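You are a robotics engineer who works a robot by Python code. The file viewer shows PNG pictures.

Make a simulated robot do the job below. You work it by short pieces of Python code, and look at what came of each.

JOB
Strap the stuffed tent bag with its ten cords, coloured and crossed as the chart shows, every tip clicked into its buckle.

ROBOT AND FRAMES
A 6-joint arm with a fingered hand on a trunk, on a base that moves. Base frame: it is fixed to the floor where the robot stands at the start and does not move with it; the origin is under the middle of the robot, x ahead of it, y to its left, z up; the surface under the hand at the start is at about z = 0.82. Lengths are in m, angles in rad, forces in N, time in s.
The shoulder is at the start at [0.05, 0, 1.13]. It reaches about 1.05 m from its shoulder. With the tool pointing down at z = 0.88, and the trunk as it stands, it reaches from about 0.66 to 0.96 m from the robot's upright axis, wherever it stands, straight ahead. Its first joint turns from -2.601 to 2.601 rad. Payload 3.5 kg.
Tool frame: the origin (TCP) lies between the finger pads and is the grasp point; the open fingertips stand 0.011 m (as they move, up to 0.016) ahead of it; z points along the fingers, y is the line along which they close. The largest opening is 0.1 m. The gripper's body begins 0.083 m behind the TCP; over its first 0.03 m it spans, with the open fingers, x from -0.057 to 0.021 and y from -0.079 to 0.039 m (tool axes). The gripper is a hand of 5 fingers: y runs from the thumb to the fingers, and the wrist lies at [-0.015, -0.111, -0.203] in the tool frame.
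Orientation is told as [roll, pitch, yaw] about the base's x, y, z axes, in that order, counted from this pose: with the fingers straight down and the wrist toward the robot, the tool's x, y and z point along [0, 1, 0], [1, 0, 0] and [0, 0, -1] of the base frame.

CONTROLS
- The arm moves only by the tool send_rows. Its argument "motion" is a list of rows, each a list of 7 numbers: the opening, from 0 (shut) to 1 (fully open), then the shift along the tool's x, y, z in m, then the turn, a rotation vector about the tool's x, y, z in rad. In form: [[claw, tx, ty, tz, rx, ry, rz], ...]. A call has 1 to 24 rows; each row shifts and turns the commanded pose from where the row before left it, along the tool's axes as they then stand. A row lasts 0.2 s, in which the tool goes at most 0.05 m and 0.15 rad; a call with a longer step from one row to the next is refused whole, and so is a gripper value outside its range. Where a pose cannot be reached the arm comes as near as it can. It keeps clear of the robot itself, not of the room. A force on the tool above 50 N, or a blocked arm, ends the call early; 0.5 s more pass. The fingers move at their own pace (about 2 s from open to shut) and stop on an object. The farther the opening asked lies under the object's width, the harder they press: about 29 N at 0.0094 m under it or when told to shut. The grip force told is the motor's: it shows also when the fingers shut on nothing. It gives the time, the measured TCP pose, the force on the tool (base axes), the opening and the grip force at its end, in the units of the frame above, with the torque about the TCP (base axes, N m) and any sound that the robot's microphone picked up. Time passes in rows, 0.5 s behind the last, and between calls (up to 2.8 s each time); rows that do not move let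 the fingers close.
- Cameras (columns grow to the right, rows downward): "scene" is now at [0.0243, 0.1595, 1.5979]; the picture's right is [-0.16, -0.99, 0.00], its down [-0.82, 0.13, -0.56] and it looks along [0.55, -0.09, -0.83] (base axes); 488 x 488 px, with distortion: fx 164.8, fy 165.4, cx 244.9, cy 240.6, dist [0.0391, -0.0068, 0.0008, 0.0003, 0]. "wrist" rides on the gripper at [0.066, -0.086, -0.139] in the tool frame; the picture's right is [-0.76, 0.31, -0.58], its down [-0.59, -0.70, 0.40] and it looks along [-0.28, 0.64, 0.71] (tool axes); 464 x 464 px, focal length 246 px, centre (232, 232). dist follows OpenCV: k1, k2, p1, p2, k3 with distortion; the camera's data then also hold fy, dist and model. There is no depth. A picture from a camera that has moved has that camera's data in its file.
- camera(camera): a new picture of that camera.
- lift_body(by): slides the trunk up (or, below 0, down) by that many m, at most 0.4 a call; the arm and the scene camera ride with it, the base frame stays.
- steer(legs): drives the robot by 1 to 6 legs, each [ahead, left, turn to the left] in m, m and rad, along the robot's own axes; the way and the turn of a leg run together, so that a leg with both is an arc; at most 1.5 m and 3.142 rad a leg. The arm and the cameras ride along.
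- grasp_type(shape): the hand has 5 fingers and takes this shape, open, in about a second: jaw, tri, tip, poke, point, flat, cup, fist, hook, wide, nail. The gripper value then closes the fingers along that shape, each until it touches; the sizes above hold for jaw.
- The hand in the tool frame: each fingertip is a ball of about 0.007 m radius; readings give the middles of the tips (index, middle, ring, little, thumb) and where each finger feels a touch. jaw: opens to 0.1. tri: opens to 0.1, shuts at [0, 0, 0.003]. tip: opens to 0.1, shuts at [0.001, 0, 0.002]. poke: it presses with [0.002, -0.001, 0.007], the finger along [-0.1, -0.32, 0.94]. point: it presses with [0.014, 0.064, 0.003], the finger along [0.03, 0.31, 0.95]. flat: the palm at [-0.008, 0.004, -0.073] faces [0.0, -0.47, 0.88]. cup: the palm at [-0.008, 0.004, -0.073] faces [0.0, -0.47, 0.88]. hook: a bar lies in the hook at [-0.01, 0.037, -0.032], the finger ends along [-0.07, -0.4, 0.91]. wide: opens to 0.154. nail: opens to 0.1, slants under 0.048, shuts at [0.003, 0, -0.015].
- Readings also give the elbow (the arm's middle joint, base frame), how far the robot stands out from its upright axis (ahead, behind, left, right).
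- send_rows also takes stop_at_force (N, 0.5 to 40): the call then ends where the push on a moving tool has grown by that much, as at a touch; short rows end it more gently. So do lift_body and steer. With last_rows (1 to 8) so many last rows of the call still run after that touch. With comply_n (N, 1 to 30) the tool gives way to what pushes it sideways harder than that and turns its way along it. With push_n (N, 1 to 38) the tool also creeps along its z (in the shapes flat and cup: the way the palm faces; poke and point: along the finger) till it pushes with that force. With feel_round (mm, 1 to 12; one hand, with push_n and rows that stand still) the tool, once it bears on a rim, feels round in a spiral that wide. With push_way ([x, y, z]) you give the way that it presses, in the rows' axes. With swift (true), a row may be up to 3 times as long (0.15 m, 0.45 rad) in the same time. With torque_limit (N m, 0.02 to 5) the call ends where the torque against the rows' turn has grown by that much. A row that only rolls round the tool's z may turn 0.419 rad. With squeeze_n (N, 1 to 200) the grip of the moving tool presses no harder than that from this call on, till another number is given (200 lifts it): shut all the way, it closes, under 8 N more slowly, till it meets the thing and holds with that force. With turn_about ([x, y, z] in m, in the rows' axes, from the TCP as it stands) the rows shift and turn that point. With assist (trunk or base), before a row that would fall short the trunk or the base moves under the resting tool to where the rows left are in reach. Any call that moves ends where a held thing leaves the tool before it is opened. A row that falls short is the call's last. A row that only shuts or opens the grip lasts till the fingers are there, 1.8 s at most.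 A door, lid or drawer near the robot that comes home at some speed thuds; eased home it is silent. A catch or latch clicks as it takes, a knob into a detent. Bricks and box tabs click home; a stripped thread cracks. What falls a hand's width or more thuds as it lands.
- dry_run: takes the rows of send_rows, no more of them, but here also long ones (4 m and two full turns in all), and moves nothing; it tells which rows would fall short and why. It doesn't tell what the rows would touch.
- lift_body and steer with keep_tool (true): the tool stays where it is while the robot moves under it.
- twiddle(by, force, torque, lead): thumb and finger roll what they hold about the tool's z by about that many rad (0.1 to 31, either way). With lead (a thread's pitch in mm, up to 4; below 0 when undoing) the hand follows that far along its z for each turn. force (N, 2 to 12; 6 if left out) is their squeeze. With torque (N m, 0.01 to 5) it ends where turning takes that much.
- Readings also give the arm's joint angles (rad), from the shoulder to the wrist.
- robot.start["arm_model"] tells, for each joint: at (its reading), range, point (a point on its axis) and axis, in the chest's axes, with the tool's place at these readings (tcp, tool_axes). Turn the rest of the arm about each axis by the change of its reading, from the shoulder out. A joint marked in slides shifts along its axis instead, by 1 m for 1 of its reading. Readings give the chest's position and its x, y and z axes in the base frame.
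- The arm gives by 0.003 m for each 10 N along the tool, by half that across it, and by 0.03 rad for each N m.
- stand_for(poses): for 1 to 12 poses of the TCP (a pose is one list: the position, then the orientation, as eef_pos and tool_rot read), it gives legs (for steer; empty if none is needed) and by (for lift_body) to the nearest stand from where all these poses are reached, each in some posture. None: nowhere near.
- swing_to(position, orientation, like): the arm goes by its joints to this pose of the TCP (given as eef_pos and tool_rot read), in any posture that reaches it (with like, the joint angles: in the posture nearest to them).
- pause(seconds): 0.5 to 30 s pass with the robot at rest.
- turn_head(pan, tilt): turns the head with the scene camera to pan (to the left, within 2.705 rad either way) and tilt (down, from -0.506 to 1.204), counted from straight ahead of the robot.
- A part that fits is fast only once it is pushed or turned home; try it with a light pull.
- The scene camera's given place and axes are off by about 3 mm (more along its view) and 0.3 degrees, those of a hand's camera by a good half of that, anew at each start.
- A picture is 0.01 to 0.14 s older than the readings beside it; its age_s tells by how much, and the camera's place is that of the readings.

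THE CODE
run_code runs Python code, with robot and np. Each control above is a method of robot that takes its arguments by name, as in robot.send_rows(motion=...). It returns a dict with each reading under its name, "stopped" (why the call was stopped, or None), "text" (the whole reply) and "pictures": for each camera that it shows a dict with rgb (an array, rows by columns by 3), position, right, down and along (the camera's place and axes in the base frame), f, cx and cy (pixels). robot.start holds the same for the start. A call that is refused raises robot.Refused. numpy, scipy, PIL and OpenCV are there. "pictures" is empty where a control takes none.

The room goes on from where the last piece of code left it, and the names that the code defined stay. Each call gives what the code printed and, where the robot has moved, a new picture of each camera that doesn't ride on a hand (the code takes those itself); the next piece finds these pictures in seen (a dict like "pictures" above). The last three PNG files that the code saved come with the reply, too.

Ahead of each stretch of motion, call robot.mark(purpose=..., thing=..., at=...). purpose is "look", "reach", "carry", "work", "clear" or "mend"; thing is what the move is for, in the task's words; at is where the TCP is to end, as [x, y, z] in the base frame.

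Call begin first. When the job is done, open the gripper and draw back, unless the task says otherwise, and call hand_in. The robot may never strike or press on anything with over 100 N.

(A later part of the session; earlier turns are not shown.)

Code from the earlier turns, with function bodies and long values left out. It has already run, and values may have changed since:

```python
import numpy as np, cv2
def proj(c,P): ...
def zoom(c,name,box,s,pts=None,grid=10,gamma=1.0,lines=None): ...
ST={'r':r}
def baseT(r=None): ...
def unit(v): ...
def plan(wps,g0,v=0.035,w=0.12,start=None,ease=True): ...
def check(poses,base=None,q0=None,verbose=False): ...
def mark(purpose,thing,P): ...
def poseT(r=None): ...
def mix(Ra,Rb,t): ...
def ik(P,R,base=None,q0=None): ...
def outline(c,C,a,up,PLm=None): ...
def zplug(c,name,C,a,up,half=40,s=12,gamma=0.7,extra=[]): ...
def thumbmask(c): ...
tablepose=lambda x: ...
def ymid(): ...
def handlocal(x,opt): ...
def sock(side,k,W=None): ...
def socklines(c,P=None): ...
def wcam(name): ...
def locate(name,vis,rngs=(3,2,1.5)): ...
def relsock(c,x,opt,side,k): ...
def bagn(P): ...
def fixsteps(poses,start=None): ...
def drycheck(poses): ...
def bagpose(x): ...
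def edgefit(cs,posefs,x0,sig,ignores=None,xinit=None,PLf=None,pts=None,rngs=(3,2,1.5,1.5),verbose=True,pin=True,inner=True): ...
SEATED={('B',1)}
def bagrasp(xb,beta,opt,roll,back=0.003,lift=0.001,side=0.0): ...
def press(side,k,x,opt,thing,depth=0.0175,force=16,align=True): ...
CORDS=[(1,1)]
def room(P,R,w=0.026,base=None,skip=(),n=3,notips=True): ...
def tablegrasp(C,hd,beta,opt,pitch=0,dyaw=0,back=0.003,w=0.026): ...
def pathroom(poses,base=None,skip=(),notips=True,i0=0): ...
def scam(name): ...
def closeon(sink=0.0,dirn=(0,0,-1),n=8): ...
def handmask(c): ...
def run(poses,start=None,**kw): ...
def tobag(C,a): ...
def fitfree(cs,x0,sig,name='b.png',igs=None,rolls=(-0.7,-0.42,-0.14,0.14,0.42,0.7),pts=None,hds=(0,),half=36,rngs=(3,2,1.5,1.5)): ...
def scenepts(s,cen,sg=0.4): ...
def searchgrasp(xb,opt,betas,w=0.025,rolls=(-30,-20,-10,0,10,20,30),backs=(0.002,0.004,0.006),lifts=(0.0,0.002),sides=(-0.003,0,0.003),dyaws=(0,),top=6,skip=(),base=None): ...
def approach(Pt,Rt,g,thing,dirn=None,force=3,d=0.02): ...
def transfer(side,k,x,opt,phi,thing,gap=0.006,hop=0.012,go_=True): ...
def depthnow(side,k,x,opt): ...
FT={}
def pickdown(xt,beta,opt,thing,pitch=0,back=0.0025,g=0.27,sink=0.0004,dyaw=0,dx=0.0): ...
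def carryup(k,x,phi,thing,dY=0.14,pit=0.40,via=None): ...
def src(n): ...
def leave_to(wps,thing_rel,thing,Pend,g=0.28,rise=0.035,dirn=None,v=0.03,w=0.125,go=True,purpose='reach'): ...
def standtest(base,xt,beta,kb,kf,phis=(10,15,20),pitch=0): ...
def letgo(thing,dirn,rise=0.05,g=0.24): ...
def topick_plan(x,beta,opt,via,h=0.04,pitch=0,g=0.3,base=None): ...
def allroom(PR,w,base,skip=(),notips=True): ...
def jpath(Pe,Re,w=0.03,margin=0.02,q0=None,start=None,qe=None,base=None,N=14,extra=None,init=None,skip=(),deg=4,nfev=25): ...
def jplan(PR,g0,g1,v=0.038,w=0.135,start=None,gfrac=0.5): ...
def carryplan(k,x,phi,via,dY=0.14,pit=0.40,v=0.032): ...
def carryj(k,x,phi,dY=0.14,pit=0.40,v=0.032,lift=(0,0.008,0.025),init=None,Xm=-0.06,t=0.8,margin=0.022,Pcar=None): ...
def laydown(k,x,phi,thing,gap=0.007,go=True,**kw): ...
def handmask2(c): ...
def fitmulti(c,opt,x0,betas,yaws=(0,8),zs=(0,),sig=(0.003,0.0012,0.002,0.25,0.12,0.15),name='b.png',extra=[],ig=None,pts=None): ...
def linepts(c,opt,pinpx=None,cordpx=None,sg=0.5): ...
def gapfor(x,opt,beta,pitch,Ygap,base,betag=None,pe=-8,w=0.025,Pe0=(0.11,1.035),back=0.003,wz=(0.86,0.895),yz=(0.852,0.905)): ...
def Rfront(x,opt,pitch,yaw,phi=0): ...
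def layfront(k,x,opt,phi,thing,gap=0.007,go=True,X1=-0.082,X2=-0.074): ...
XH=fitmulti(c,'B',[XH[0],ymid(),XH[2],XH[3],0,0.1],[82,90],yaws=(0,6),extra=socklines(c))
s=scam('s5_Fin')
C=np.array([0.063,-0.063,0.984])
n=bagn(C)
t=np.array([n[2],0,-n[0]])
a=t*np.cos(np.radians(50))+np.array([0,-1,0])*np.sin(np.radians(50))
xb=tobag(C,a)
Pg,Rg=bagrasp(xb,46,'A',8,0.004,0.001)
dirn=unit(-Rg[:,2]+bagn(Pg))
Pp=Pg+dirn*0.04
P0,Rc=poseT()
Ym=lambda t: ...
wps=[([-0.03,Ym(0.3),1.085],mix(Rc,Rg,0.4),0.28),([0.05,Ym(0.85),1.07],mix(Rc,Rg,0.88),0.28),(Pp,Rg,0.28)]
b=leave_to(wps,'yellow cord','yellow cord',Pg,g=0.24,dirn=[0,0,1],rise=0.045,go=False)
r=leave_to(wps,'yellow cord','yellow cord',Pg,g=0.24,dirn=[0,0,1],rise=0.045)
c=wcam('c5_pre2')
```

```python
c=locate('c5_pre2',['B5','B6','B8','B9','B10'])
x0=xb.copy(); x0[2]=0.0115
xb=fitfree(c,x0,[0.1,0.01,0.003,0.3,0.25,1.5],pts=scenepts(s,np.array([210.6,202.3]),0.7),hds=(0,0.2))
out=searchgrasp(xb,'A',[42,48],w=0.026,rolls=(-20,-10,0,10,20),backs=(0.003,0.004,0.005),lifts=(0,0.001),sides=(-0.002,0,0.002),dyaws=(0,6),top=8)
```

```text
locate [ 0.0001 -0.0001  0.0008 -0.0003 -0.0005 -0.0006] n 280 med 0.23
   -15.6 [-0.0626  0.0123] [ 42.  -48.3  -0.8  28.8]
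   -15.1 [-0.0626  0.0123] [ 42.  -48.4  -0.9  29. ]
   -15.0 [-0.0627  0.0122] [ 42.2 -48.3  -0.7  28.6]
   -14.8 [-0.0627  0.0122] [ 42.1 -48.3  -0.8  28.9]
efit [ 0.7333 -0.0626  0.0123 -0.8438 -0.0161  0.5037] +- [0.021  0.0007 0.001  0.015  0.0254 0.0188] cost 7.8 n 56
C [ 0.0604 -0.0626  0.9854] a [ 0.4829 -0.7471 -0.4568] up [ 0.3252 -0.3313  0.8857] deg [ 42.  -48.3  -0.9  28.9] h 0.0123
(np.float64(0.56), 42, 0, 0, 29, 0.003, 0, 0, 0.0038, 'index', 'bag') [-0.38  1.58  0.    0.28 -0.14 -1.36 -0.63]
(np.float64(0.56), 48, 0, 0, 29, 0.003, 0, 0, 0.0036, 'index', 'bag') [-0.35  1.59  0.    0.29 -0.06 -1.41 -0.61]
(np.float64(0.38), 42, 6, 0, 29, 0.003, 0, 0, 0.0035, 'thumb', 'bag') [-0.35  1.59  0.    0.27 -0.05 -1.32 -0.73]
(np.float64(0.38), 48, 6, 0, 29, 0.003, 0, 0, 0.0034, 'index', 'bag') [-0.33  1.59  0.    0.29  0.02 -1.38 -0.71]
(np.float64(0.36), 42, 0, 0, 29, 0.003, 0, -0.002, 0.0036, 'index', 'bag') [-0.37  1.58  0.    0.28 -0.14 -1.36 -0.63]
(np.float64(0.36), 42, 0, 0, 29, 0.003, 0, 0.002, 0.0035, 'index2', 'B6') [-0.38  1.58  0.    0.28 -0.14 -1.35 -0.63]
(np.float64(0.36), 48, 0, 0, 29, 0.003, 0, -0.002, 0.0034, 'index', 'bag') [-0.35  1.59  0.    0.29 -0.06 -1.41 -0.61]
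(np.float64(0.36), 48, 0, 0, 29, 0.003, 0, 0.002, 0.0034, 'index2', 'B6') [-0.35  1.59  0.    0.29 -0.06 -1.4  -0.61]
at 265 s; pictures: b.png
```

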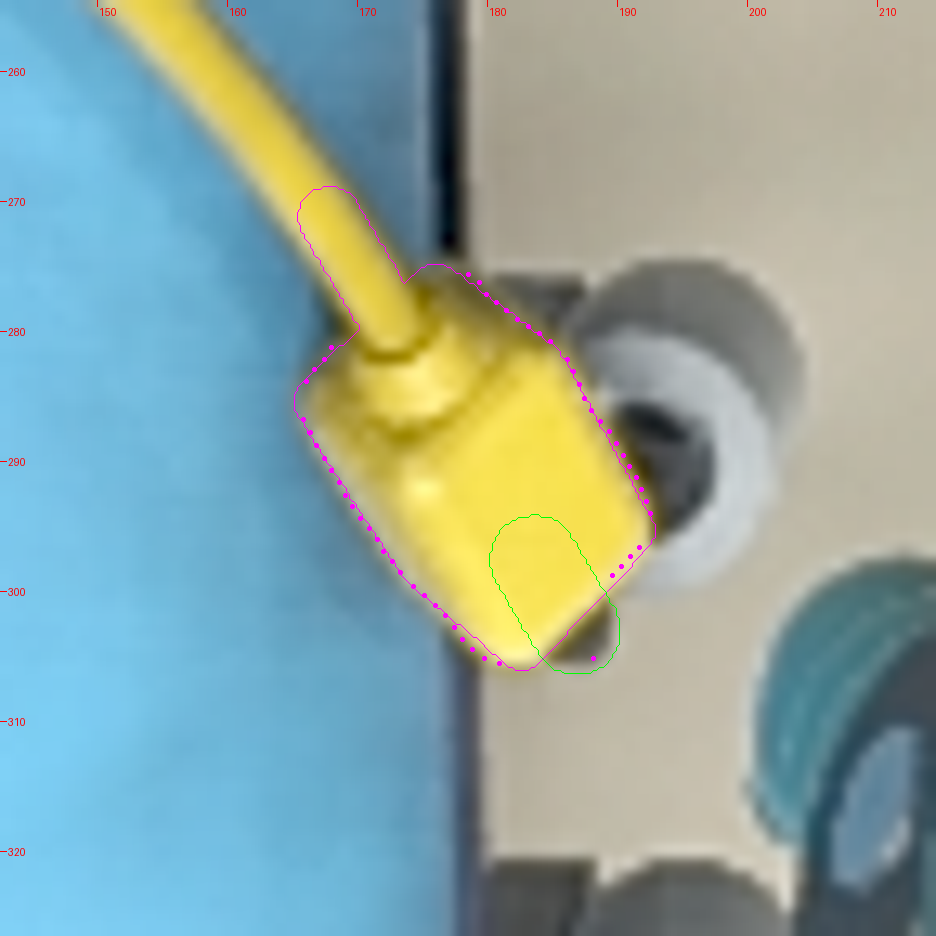

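```python
out=searchgrasp(xb,'A',[46],w=0.026,rolls=(5,),backs=(0.0035,),lifts=(-0.0005,),sides=(0,),dyaws=(0,),top=1)
Pt,Rt=out[0][-2:]; c0=c
r=approach(Pt,Rt,0.24,'yellow cord')
c=wcam('c5_at'); c=locate('c5_at',['B5','B6','B8','B9']); 
x1=fitfree([c0,c],xb,[0.1,0.01,0.004,0.3,0.3,1.5],name='a.png',rolls=(0.3,0.5))
P,R=poseT(); Cl=R.T@(bagpose(x1)[0]-P); al=R.T@bagpose(x1)[1]; print('plug in tool',Cl,al)
```

```text
(np.float64(0.3), 46, 0, 5, 24, 0.0035, -0.0005, 0, 0.0015, 'thumb', 'bag') [-0.36  1.59  0.    0.27 -0.08 -1.32 -0.57]
[(0.015, 'index', 'B6'), (0.014, 'index', 'B6'), (0.01, 'thumb', 'bag'), (0.006, 'thumb', 'bag'), (0.001, 'thumb', 'bag')]
rows 9 bad [] slide 0.273 0.291 J6 -1.34 -1.32 J5 -0.1 -0.08 J7 -0.57 -0.53
every row is in reach
t 267.4 P [ 0.058  -0.0606  0.9902] z [-0.12 -0.47 -0.88] y [ 0.61  0.66 -0.43] F(T) [ 0.5 -0.4  0.7] w 0.0238 gf 0.0 q [-0.35, 1.59, 0.0, 0.27, -0.07, -1.32, -0.58]
[[0.0013, 0.0189, 0.0042], [-0.0081, -0.0111, -0.0332], [-0.0239, -0.0172, -0.0408], [-0.0339, -0.0166, -0.0486], [0.0, -0.0196, 0.0031]]
c5_at camTCP [ 0.0579 -0.0597  0.989 ] minus reading [-0.0001  0.001  -0.0012] [ 0.0022  0.     -0.002 ]
locate [ 0.0007 -0.0004  0.0007 -0.0006 -0.0008  0.0004] n 185 med 0.18
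   -29.8 [-0.0644  0.0099] [ 45.1 -49.3   2.9  28.5]
   -29.6 [-0.0644  0.0099] [ 45.1 -49.3   2.9  28.5]
efit [ 0.7875 -0.0644  0.0099 -0.8602  0.0501  0.4973] +- [0.0049 0.0002 0.0002 0.0092 0.0103 0.0166] cost 15.1 n 112
C [ 0.0623 -0.0644  0.9803] a [ 0.4952 -0.757  -0.4263] up [ 0.3466 -0.2778  0.8959] deg [ 45.1 -49.3   2.9  28.5] h 0.0099
plug in tool [-0.0033  0.0035  0.01  ] [-0.7423 -0.0164  0.6699]
at 267 s; pictures: scene, a.png
```

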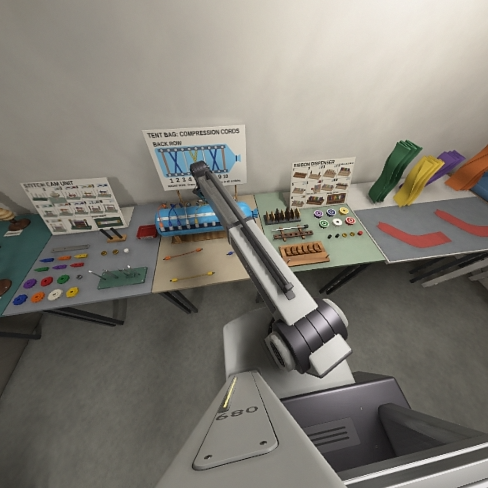

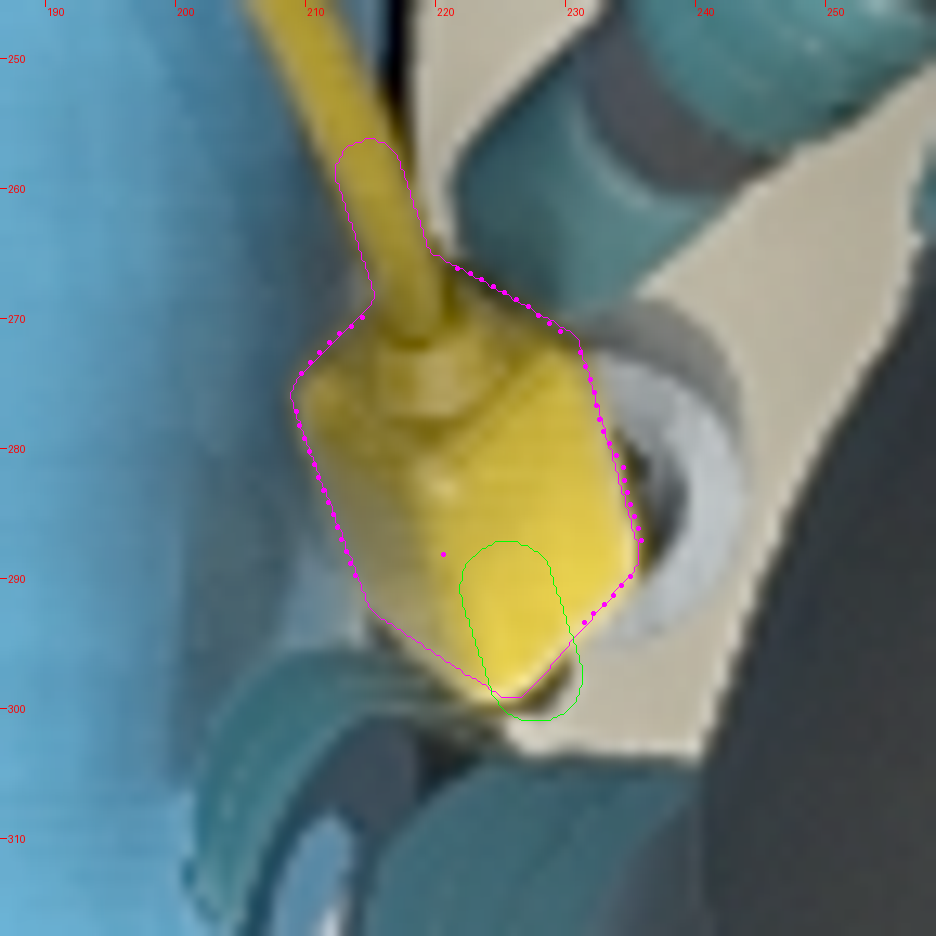

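```python
dv=R@np.array([-0.0012,0.002,0.0035]); print(room(P+dv,R,0.02,notips=False))
r=closeon(np.linalg.norm(dv),unit(dv),n=7)
c=wcam('c5_held2'); c=locate('c5_held2',['B5','B6','B8','B9'])
XH=fitmulti(c,'A',[-0.0021,ymid(),0.0062,np.radians(47),0,0],[42,50],yaws=(0,6),extra=socklines(c)); relsock(c,XH,'A','B',6)
```

```text
[(-0.001, 'thumb', 'bag'), (0.003, 'index', 'bag'), (0.004, 'index', 'B7')]
  >> mean force: [0.04, 0.01, -0.07]
  >> touch: [[0.0015, 0.0086, 0.0034], -, -, -, [-0.0001, -0.0041, 0.003]]
t 269.3 P [ 0.0589 -0.0604  0.9865] z [-0.12 -0.47 -0.88] y [ 0.61  0.66 -0.43] F(T) [-0.5 -0.3  1.7] w 0.0113 gf 19.7 q [-0.35, 1.58, 0.0, 0.27, -0.07, -1.32, -0.58]
[[0.0016, 0.0139, 0.003], [-0.0092, -0.0138, -0.0386], [-0.0234, -0.0175, -0.0472], [-0.0304, -0.0167, -0.0555], [0.0001, -0.0085, 0.0015]]
c5_held2 camTCP [ 0.0597 -0.0591  0.9872] minus reading [0.0008 0.0013 0.0007] [ 0.0016  0.0019 -0.0015]
locate [ 0.0004 -0.0013 -0.0002 -0.0008 -0.0002 -0.0005] n 208 med 0.21
   -6.8 [-0.0026  0.0023  0.006 ] [51.3  0.7  0.5] nose [-0.021   0.0026  0.0207]
   -6.8 [-0.0026  0.0023  0.006 ] [51.4  0.7  0.5] nose [-0.021   0.0026  0.0207]
   -6.7 [-0.0026  0.0023  0.006 ] [51.4  0.8  0.1] nose [-0.021   0.0026  0.0207]
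   -6.7 [-0.0026  0.0023  0.006 ] [51.4  0.7  0.5] nose [-0.021   0.0026  0.0207]
efit [-0.0026  0.0023  0.006   0.8965  0.0119  0.0098] +- [0.0009 0.001  0.0013 0.0804 0.1026 0.0769] cost 0.4 n 18
nose: depth -0.0013 radial -0.0006 lateral(Y) -0.0572; axis err radial 13.0 lateral -42.4 deg
at 269 s; pictures: scene, b.png
```

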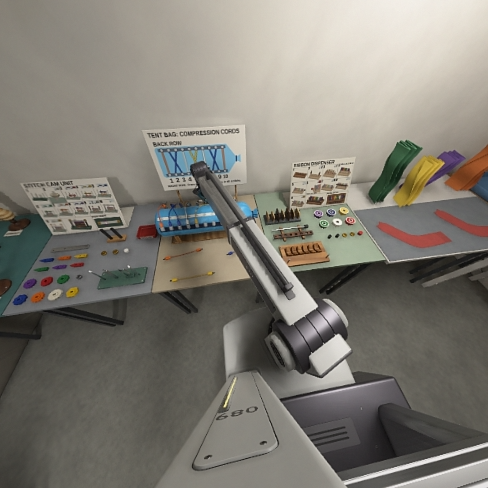

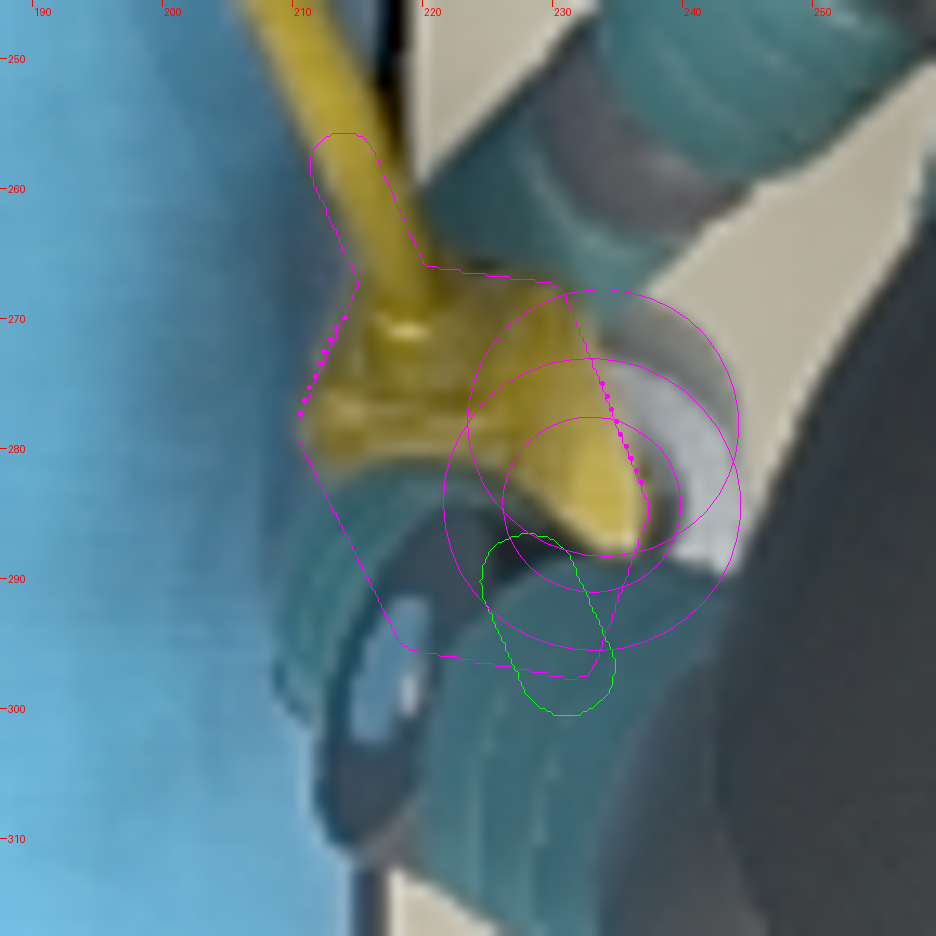

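```python
XH[3]=np.radians(50); XH[4:]=0
r=transfer('B',6,XH,'A',15,'yellow cord',gap=0.007)
c=wcam('c5_B'); c=locate('c5_B',['B5','B7','B8'])
x2=fitmulti(c,'A',XH,[44,52],yaws=(0,6),extra=socklines(c),ig=handmask(c)); relsock(c,x2,'A','B',6)
```

```text
[(0.0058, 'B7'), (0.0104, 'bag'), (0.0115, 'B7'), (0.012, 'B7'), (0.0123, 'B7'), (0.0128, 'B7'), (0.0142, 'B7'), (0.0161, 'bag'), (0.0131, 'B6'), (0.0123, 'B6'), (0.012, 'B6'), (0.007, 'B6')]
room [((0.004, 'thumb', 'bag'), 0), ((0.007, 'thumb', 'bag'), 11), ((0.009, 'thumb', 'bag'), 1)]
rows 12 bad [] slide 0.269 0.308 J6 -1.48 -1.32 J5 -0.02 0.84 J7 -1.16 -0.61
every row is in reach
  >> touch: [[0.0019, 0.01, 0.0026], -, -, -, [0.0018, -0.0036, 0.0018]]
t 272.0 P [ 0.057  -0.0278  1.0023] z [-0.24  0.19 -0.95] y [0.21 0.97 0.14] F(T) [-0.3  0.3  0.2] w 0.0126 gf 20.4 q [-0.16, 1.53, 0.0, 0.31, 0.84, -1.48, -1.17]
c5_B camTCP [ 0.0578 -0.0273  1.0032] minus reading [0.0008 0.0005 0.0009] [ 0.0023 -0.0016  0.0009]
locate [-0.0005  0.0002 -0.0007 -0.0003  0.0005  0.0001] n 122 med 0.34
   -9.2 [0.0002 0.0025 0.006 ] [46.4 -2.5  7.5] nose [-0.0168  0.0015  0.0223]
   -9.1 [0.0002 0.0025 0.006 ] [46.5 -2.5  7.4] nose [-0.0168  0.0015  0.0222]
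   -9.1 [0.0002 0.0025 0.006 ] [46.4 -2.5  7.5] nose [-0.0168  0.0015  0.0223]
   -9.1 [0.0002 0.0025 0.006 ] [46.3 -2.4  7.7] nose [-0.0167  0.0015  0.0223]
efit [ 0.0002  0.0025  0.0061  0.8084 -0.0458  0.1299] +- [0.0007 0.0009 0.0012 0.0501 0.0753 0.0387] cost 2.4 n 29
nose: depth -0.0095 radial -0.0042 lateral(Y) -0.0003; axis err radial -4.3 lateral -1.4 deg
at 272 s; pictures: scene, b.png
```

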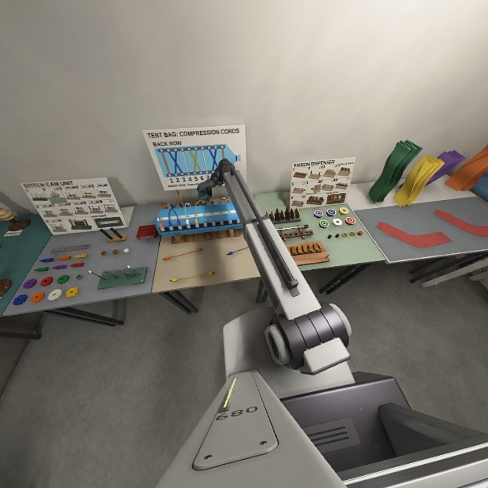

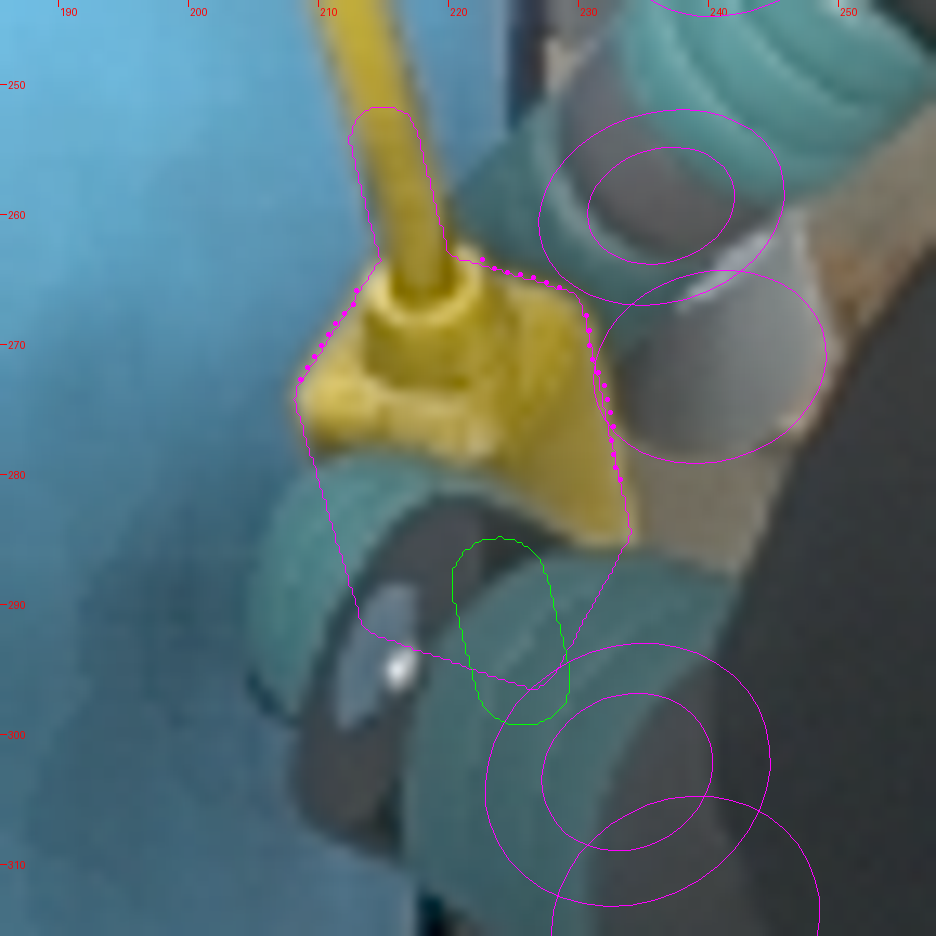

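```python
def seat(side,k,x,opt,thing,align=False):
    m,d=sock(side,k)
    r=press(side,k,x,opt,thing,depth=0.007,force=5,align=align); dep=depthnow(side,k,x,opt); print('depth',round(dep,4))
    if r['stopped'] and dep<0.005: print('NOT IN'); return r
    P0,Rc=ST['cmd'] or poseT(); L=0.0178-(0.007 if ST['cmd'] else dep); n=int(np.ceil(L/0.0016))
    r=run([(P0+d*L*(i+1)/n,Rc,0) for i in range(n)],start=(P0,Rc),stop_at_force=16); print('depth',round(depthnow(side,k,x,opt),4))
    if 'snap' in str(r.get('heard')): SEATED.add((side,k))
    return r
XH=x2.copy(); XH[4]=-0.02
r=seat('B',6,XH,'A','yellow cord',align=True)
c=wcam('c5_Bin'); zoom(c,'a.png',(130,200,330,400),5,gamma=0.7)
```

```text
rows 5 bad [] slide 0.302 0.307 J6 -1.46 -1.43 J5 0.83 0.83 J7 -1.22 -1.19
  >> touch: [[0.0026, 0.0113, 0.0029], -, -, -, [0.0014, -0.0029, 0.0018]]
  >> stopped in row 5: the force on the tool changed by as much as was asked; the commanded pose now lies on the row's line, as far along as the tool got
t 274.0 P [ 0.0674 -0.0273  0.993 ] z [-0.18  0.2  -0.96] y [0.2  0.97 0.16] F(T) [-1.8  1.4  2.1] w 0.0127 gf 20.2 q [-0.16, 1.52, 0.0, 0.31, 0.83, -1.44, -1.22]
depth 0.0044
NOT IN
c5_Bin camTCP [ 0.0676 -0.0272  0.9924] minus reading [ 0.0002  0.0001 -0.0006] [ 0.0003 -0.0009 -0.0007]
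at 274 s; pictures: scene, a.png
```

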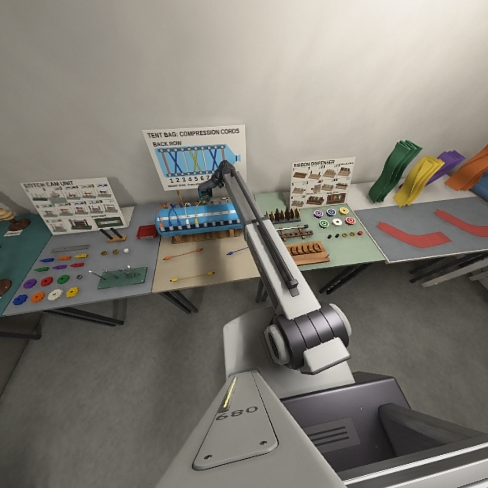

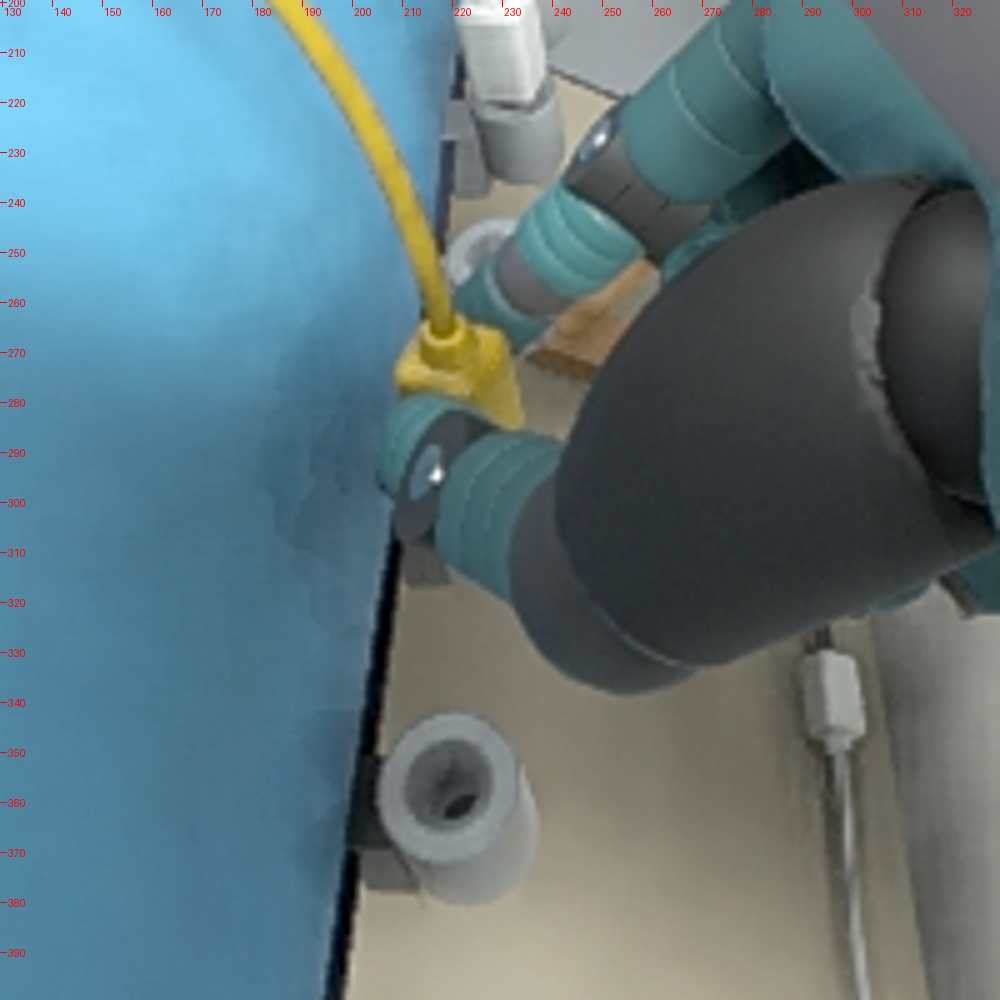

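```python
c=locate('c5_Bin',['B7','B8'])
x2=fitmulti(c,'A',XH,[44,50],yaws=(0,6),extra=socklines(c),ig=handmask(c)); relsock(c,x2,'A','B',6)
```

```text
locate [-0.0002  0.0003  0.0002  0.0003  0.0001 -0.    ] n 90 med 0.23
   -9.9 [0.0003 0.0028 0.0063] [45.6 -3.1  4.8] nose [-0.0165  0.0016  0.0228]
   -9.6 [0.0003 0.0029 0.0063] [45.4 -2.8  4.9] nose [-0.0164  0.0017  0.0229]
   -9.6 [0.0003 0.0029 0.0064] [45.4 -2.9  4.9] nose [-0.0164  0.0017  0.0229]
   -9.6 [0.0003 0.0029 0.0064] [45.4 -2.9  4.9] nose [-0.0164  0.0017  0.0229]
efit [ 0.0003  0.0029  0.0063  0.7937 -0.0496  0.0866] +- [0.0007 0.0009 0.0012 0.0473 0.077  0.0378] cost 1.9 n 30
nose: depth 0.0048 radial -0.0002 lateral(Y) 0.0003; axis err radial -1.5 lateral -1.3 deg
at 274 s; pictures: b.png
```

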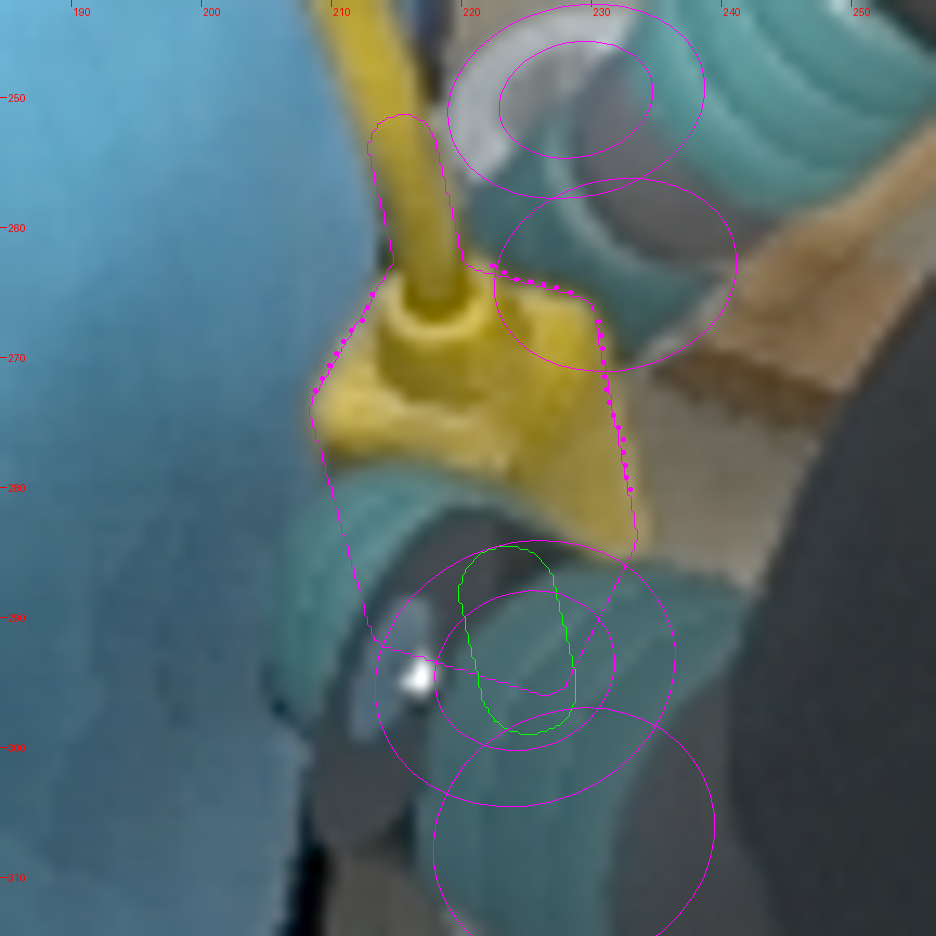

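```python
def finish(side,k,x,opt,total=0.0178,force=16,shift=(0,0,0)):
    m,d=sock(side,k); dep=depthnow(side,k,x,opt); P0,Rc=poseT(); L=total-dep; n=int(np.ceil(L/0.0016))
    r=run([(P0+(d*L+np.array(shift))*(i+1)/n,Rc,0) for i in range(n)],stop_at_force=force); print('depth',round(depthnow(side,k,x,opt),4))
    if 'snap' in str(r.get('heard')): SEATED.add((side,k))
    return r
XH=x2.copy(); r=finish('B',6,XH,'A')
c=wcam('c5_Bin2'); zoom(c,'a.png',(130,200,330,400),5,gamma=0.7)
```

```text
>> touch: [[0.0012, 0.0112, 0.0031], -, -, -, [0.0033, -0.0035, 0.0022]]
  >> heard: snap
t 276.1 P [ 0.0711 -0.0281  0.9866] z [-0.18  0.2  -0.96] y [0.2  0.97 0.17] F(T) [-9.3  1.8 10.2] w 0.0102 gf 20.6 q [-0.16, 1.51, 0.0, 0.31, 0.84, -1.43, -1.23]
depth 0.0118
c5_Bin2 camTCP [ 0.0712 -0.0274  0.9872] minus reading [0.0001 0.0007 0.0006] [-0.0006 -0.0003  0.0004]
at 276 s; pictures: scene, a.png
```

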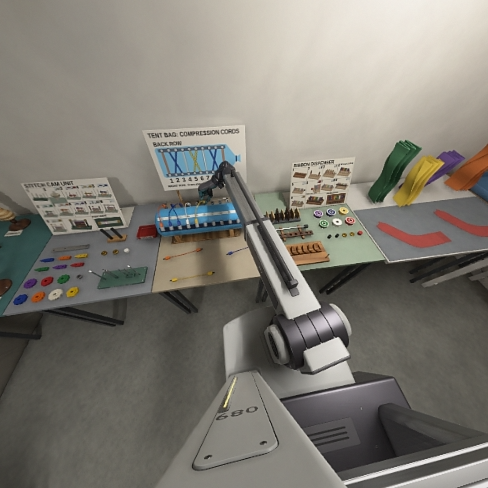

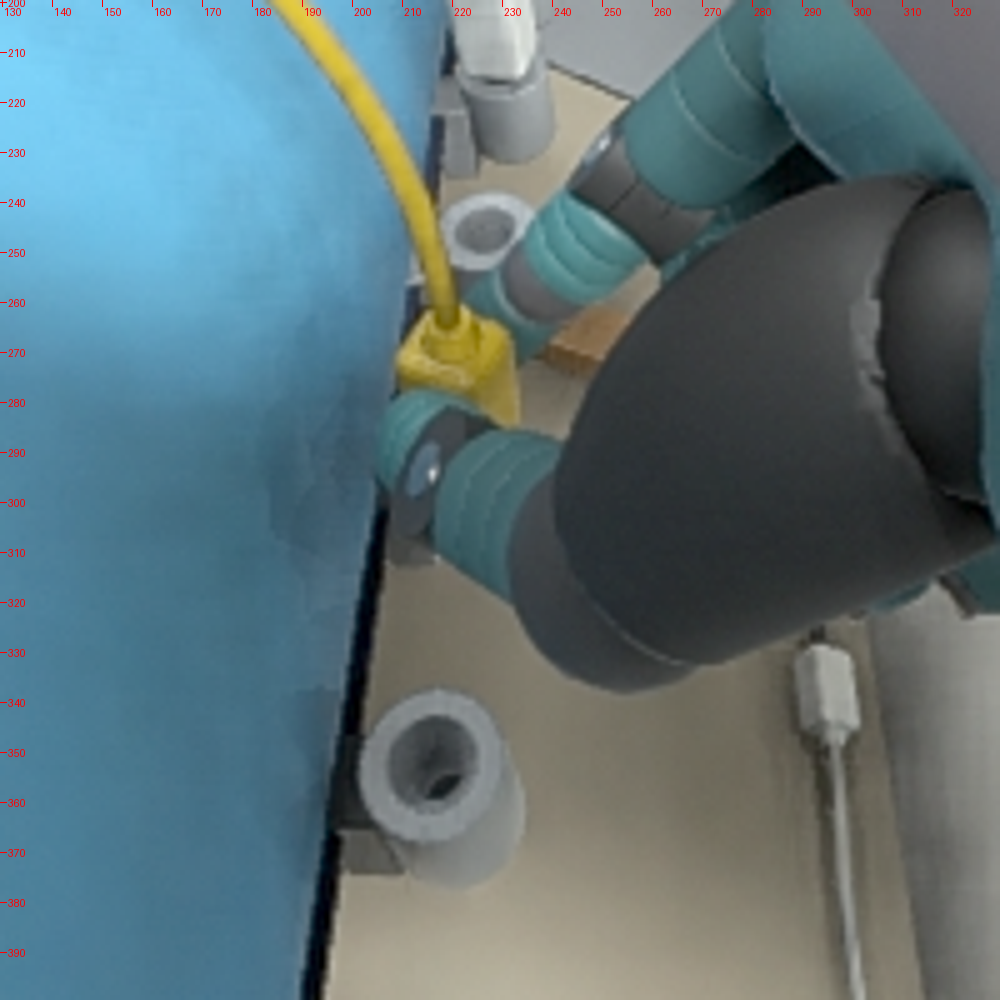

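```python
CORDS.append((5,6))
def leave_j(Pe,Re,thing_rel,thing,Pend,g=0.24,g1=0.28,rise=0.04,dirn=None,go=True,margin=0.03,init=None,v=0.04,w=0.135):
    P0,Rc=poseT(); st=ST['cmd'] or (P0,Rc); dirn=unit(-Rc[:,2]+[0,0,0.6]) if dirn is None else unit(dirn); P1=P0+dirn*rise
    PR=jpath(Pe,Re,w=g1/10,margin=margin,start=(P1,Rc),init=init)
    wps=[(P,R,g if i<2 else g1) for i,(P,R) in enumerate(PR)]
    body=fixsteps(plan(wps,g,v=v,w=w,start=(P0,Rc))); body=[(P,R,g if i<3 else g1) for i,(P,R,_) in enumerate(body)]
    pathroom(body,i0=2); ok=drycheck(body)
    return body,st,P1,ok
def do_leave(body,st,P1,thing_rel,thing,Pend):
    mark('clear',thing_rel,P1); r=run([(st[0],st[1],body[0][2])],start=st)
    mark('reach',thing,Pend); return run(body,start=st)
standtest(baseT(),np.array(FT['yR']),43,5,6,phis=(14,18),pitch=-2)
Pg,Rg=tablegrasp(FT['yR'][:2],FT['yR'][2],43,'A',-2)
body,st,P1,ok=leave_j(Pg+[0,0,0.04],Rg,'yellow cord','yellow cord',Pg,margin=0.035)
for P,R,g in body: print(P,g,room(P,R,g/10,n=1))
```

```text
(np.float64(-0.7272696535373021), np.float64(-0.3149779373920218))
    ('pick', True, [-1.05, 1.15, 0.0, 0.06, -0.95, -1.49, 0.94])
    ('pre', True, [-1.05, 1.23, 0.0, 0.04, -0.94, -1.54, 0.87])
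    ('B14', True, [-0.23, 1.51, 0.0, 0.33, 0.81, -1.38, -1.18])
    ('B18', True, [-0.22, 1.5, 0.0, 0.32, 0.84, -1.33, -1.16])
    ('F', True, [-0.31, 1.48, 0.0, 0.06, 0.68, -0.86, -1.78])
room [((0.033, 'index', 'cord5'), 2), ((0.035, 'index', 'cord5'), 5), ((0.036, 'index', 'cord5'), 3)]
rows 16 bad [] slide 0.044 0.313 J6 -1.53 -1.26 J5 -0.94 0.84 J7 -1.21 0.89
every row is in reach
[ 0.0753 -0.0313  1.01  ] 0.24 [(0.01, 'index', 'plugB6')]
[ 0.0688 -0.0311  1.0394] 0.24 [(0.03, 'index', 'cord5')]
[ 0.0417 -0.0259  1.0586] 0.24 [(0.033, 'index', 'cord5')]
[ 0.014  -0.0214  1.0706] 0.28 [(0.036, 'index', 'cord5')]
[-0.016  -0.0172  1.0739] 0.28 [(0.036, 'index', 'cord5')]
[-0.0467 -0.0137  1.0695] 0.28 [(0.035, 'index', 'cord5')]
[-0.077  -0.0111  1.0576] 0.28 [(0.036, 'index', 'cord5')]
[-0.1065 -0.0093  1.0409] 0.28 [(0.037, 'index', 'plugF5')]
[-0.1356 -0.0083  1.0206] 0.28 [(0.044, 'index2', 'plugF5')]
[-0.1646 -0.0077  0.9979] 0.28 [(0.052, 'index2', 'F5')]
[-0.1936 -0.0075  0.9736] 0.28 [(0.066, 'index3', 'F5')]
[-0.2225 -0.0077  0.9488] 0.28 [(0.088, 'index3', 'F5')]
[-0.2515 -0.0086  0.9242] 0.28 [(0.109, 'knuckle', 'F5')]
[-0.2808 -0.0107  0.9001] 0.28 [(0.087, 'index3', 'table')]
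[-0.3048 -0.0135  0.8817] 0.28 [(0.07, 'index3', 'table')]
[-0.3185 -0.0157  0.8716] 0.28 [(0.06, 'thumb3', 'table')]
at 276 s; pictures: scene
```

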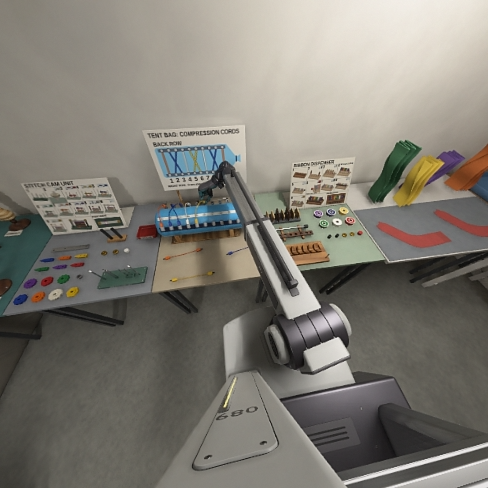

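```python
r=do_leave(body,st,P1,'yellow cord','yellow cord',Pg)
c=wcam('c6_pre'); xt=edgefit(c,tablepose,FT['yR'],[.003,.003,.05],thumbmask(c)); zplug(c,'b.png',*tablepose(xt)); zoom(c,'a.png',(0,0,464,464),2)
```

```text
>> mean force: [-0.92, -0.49, 0.14]
t 278.9 P [ 0.0718 -0.028   0.9887] z [-0.18  0.2  -0.96] y [0.19 0.97 0.17] F(T) [-0.4 -0.7  0.1] w 0.0266 gf 0.1 q [-0.16, 1.51, 0.0, 0.31, 0.84, -1.43, -1.23]
t 282.7 P [-0.3197 -0.0164  0.8683] z [ 0.03 -0.73 -0.68] y [ 1.    0.07 -0.03] F(T) [ 0.2 -0.5  0.1] w 0.0291 gf 0.0 q [-1.04, 1.21, 0.0, 0.04, -0.95, -1.53, 0.9]
c6_pre camTCP [-0.3203 -0.0154  0.8688] minus reading [-0.0006  0.001   0.0005] [ 0.0004 -0.0026  0.0002]
efit [-0.3185 -0.0224 -1.5211] +- [0.0001 0.0001 0.0103] cost 3.7 n 70
at 283 s; pictures: scene, b.png, a.png
```

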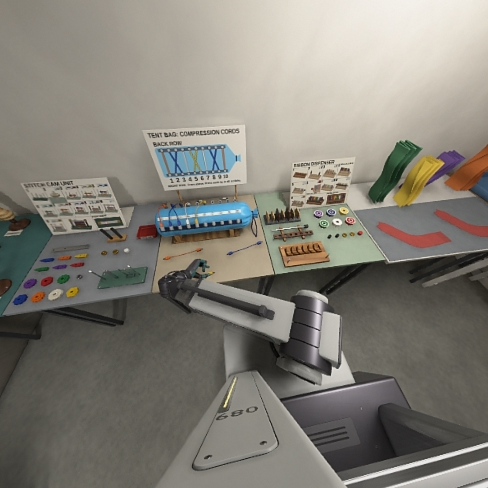

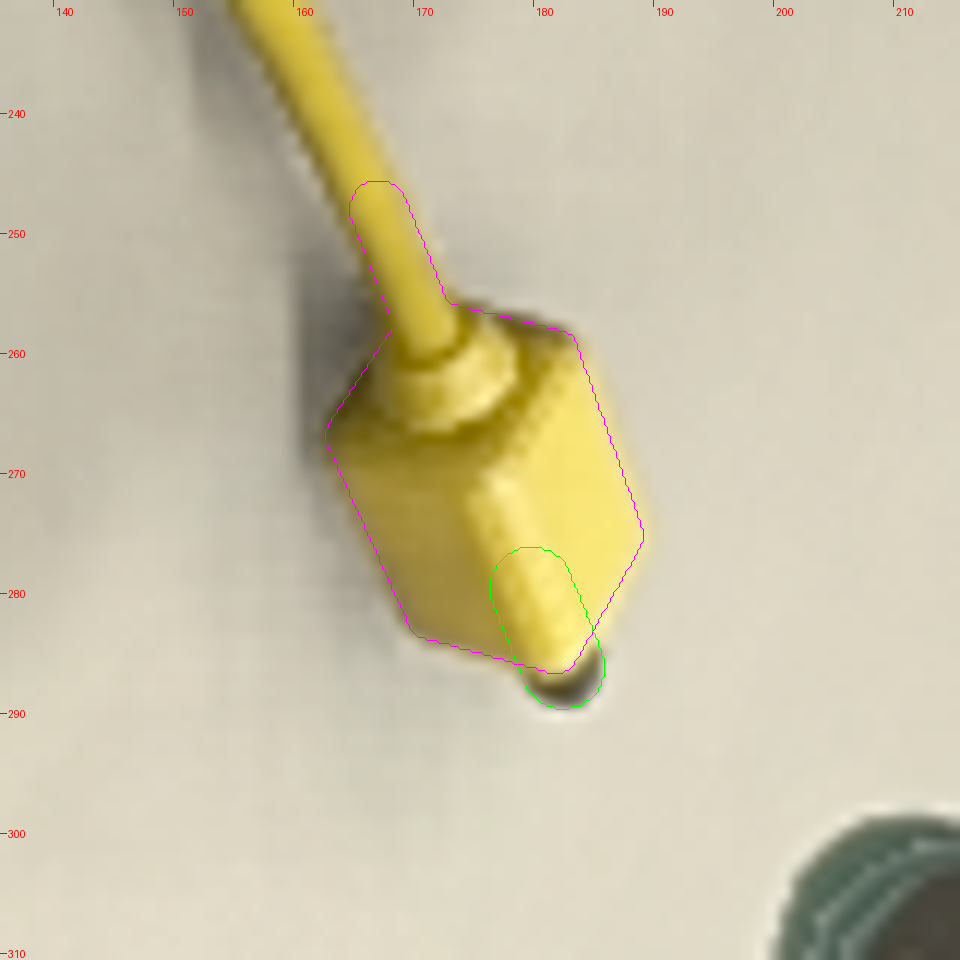

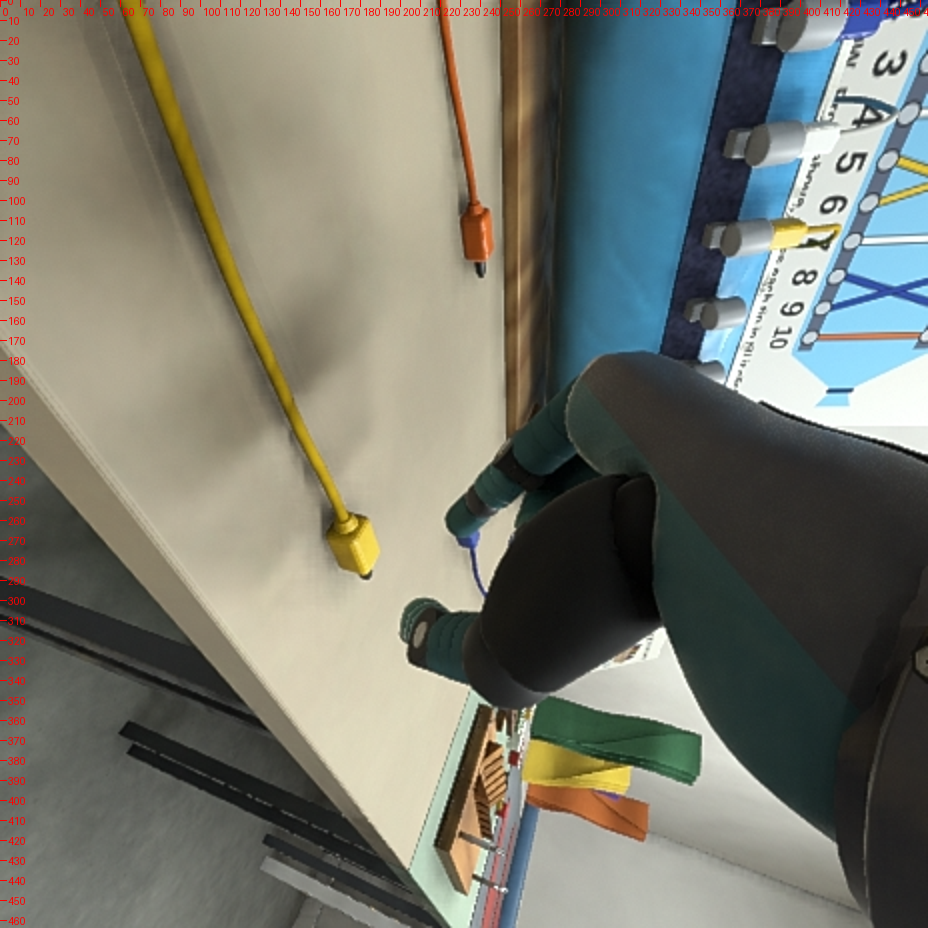

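```python
Cl=pickdown(xt,43,'A','yellow cord',pitch=-2,back=0.0035,g=0.25,sink=0.0005)
c=wcam('c6_held'); P,R=poseT(); Cl=R.T@(tablepose(xt)[0]-P)
XH=fitmulti(c,'A',[Cl[0],ymid(),Cl[2],np.radians(43),0,0],[40,48],yaws=(0,6),ig=handmask(c))
XH[4:]=0
poses,Pcar=carryj(5,XH,17,dY=0.155,lift=(0,0.01,0.03))
Q,_=check(poses)
for (P,R,g),q in zip(poses,Q): print(P,(R@handlocal(XH,'A')[1]).round(2),q.round(2),room(P,R,0.012,n=1))
```

```text
rows 14 bad [] slide 0.049 0.066 J6 -1.53 -1.5 J5 -0.95 -0.94 J7 0.91 0.96
  >> touch: [[0.0023, 0.0254, 0.0109], -, -, -, [0.0028, -0.0231, 0.0132]]
  >> stopped in row 14: the force on the tool changed by as much as was asked; the commanded pose now lies on the row's line, as far along as the tool got
t 286.0 P [-0.3166 -0.0172  0.8306] z [ 0.01 -0.73 -0.68] y [ 1.    0.05 -0.03] F(T) [0.1 0.3 1.7] w 0.0264 gf 0.1 q [-1.03, 1.15, 0.0, 0.06, -0.94, -1.5, 0.95]
plug in tool [-0.0004 -0.002   0.0067]
  >> mean force: [0.39, -0.21, 1.74]
  >> touch: [[0.0014, 0.0103, 0.0042], -, -, -, [-0.0002, -0.0051, 0.0022]]
t 288.1 P [-0.3172 -0.0174  0.831 ] z [ 0.   -0.73 -0.68] y [ 1.    0.04 -0.04] F(T) [ 1.4 -1.2  3.2] w 0.014 gf 10.9 q [-1.03, 1.15, 0.0, 0.07, -0.94, -1.5, 0.94]
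[[0.001, 0.0135, 0.0025], [-0.008, -0.0159, -0.046], [-0.0233, -0.02, -0.0531], [-0.0317, -0.0173, -0.0608], [-0.0004, -0.0097, 0.0021]]
c6_held camTCP [-0.317  -0.0166  0.8303] minus reading [ 0.0002  0.0008 -0.0007] [ 0.0006  0.0001 -0.0004]
   -10.8 [-0.0005  0.0023  0.0053] [42.5 -0.1 -0.1] nose [-0.0164  0.0023  0.0226]
   -10.3 [-0.0006  0.0025  0.0056] [43.2  0.9 -1.8] nose [-0.0167  0.0029  0.0227]
   -10.3 [-0.0006  0.0025  0.0056] [43.2  0.8 -1.8] nose [-0.0167  0.0029  0.0227]
   -10.0 [-0.0007  0.0025  0.0056] [43.2  0.7 -1.6] nose [-0.0167  0.0028  0.0228]
efit [-0.0005  0.0023  0.0053  0.7423 -0.0028 -0.0005] +- [0.0005 0.0008 0.0012 0.0149 0.0295 0.0336] cost 5.3 n 40
room [((0.063, 'index3', 'table'), 1), ((0.074, 'index', 'F7'), 8), ((0.076, 'index', 'F7'), 7)]
rows 19 bad [] slide 0.012 0.214 J6 -1.53 -1.1 J5 -0.93 0.83 J7 -1.43 0.93
every row is in reach
True
rows 19 bad [] slide 0.012 0.214 J6 -1.53 -1.1 J5 -0.93 0.83 J7 -1.43 0.93
[-0.317  -0.0088  0.8482] [ 0.04 -1.   -0.01] [-1.05  1.18  0.    0.07 -0.93 -1.53  0.93] [(0.037, 'thumb3', 'table')]
[-0.3076 -0.0093  0.8736] [ 0.08 -1.   -0.03] [-1.02  1.24  0.    0.05 -0.91 -1.51  0.84] [(0.063, 'index3', 'table')]
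[-0.2817 -0.0169  0.8954] [ 0.13 -0.99 -0.07] [-0.95  1.29  0.    0.04 -0.87 -1.43  0.7 ] [(0.084, 'index3', 'table')]
[-0.2595 -0.024   0.9179] [ 0.2  -0.97 -0.12] [-0.89  1.35  0.    0.03 -0.81 -1.36  0.56] [(0.106, 'index3', 'table')]
[-0.2377 -0.0316  0.9405] [ 0.26 -0.95 -0.17] [-0.82  1.41  0.    0.02 -0.74 -1.3   0.41] [(0.104, 'curl', 'F6')]
[-0.2166 -0.04    0.9635] [ 0.32 -0.92 -0.22] [-0.76  1.47  0.    0.02 -0.66 -1.25  0.25] [(0.091, 'index3', 'F6')]
[-0.1961 -0.049   0.9869] [ 0.39 -0.88 -0.27] [-0.69  1.53  0.    0.01 -0.56 -1.2   0.09] [(0.08, 'index2', 'F6')]
[-0.1766 -0.0589  1.0107] [ 0.45 -0.83 -0.32] [-0.62  1.59  0.    0.01 -0.45 -1.16 -0.07] [(0.076, 'index', 'F7')]
[-0.1579 -0.0694  1.0349] [ 0.51 -0.77 -0.37] [-0.55  1.64  0.    0.01 -0.33 -1.13 -0.24] [(0.074, 'index', 'F7')]
[-0.1399 -0.0804  1.0594] [ 0.58 -0.71 -0.41] [-0.47  1.69  0.    0.01 -0.19 -1.11 -0.4 ] [(0.081, 'index', 'F7')]
[-0.1225 -0.0918  1.0842] [ 0.64 -0.63 -0.44] [-0.4   1.73  0.    0.02 -0.05 -1.1  -0.57] [(0.099, 'index', 'F7')]
[-0.1052 -0.1032  1.109 ] [ 0.7  -0.54 -0.46] [-0.33  1.77  0.    0.03  0.11 -1.11 -0.74] [(0.122, 'index', 'bag')]
[-0.0875 -0.1147  1.1335] [ 0.75 -0.45 -0.48] [-0.25  1.81  0.    0.04  0.27 -1.12 -0.9 ] [(0.138, 'index', 'bag')]
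[-0.0695 -0.1282  1.1598] [ 0.8  -0.35 -0.49] [-0.17  1.83  0.    0.05  0.43 -1.16 -1.06] [(0.159, 'index', 'bag')]
[-0.0471 -0.132   1.1707] [ 0.83 -0.26 -0.49] [-0.13  1.83  0.    0.08  0.56 -1.19 -1.17] [(0.163, 'thumb', 'bag')]
[-0.0195 -0.132   1.1746] [ 0.84 -0.18 -0.51] [-0.09  1.81  0.    0.11  0.65 -1.24 -1.26] [(0.163, 'thumb', 'bag')]
[ 0.0133 -0.132   1.177 ] [ 0.85 -0.1  -0.52] [-0.07  1.8   0.    0.15  0.73 -1.28 -1.34] [(0.164, 'thumb', 'bag')]
[ 0.0434 -0.132   1.1779] [ 0.85 -0.04 -0.53] [-0.05  1.78  0.    0.19  0.79 -1.32 -1.39] [(0.137, 'curl', 'chart')]
[ 0.062 -0.132  1.178] [ 0.84  0.   -0.54] [-0.04  1.77  0.    0.21  0.83 -1.35 -1.43] [(0.119, 'curl', 'chart')]
at 288 s; pictures: scene, b.png
```

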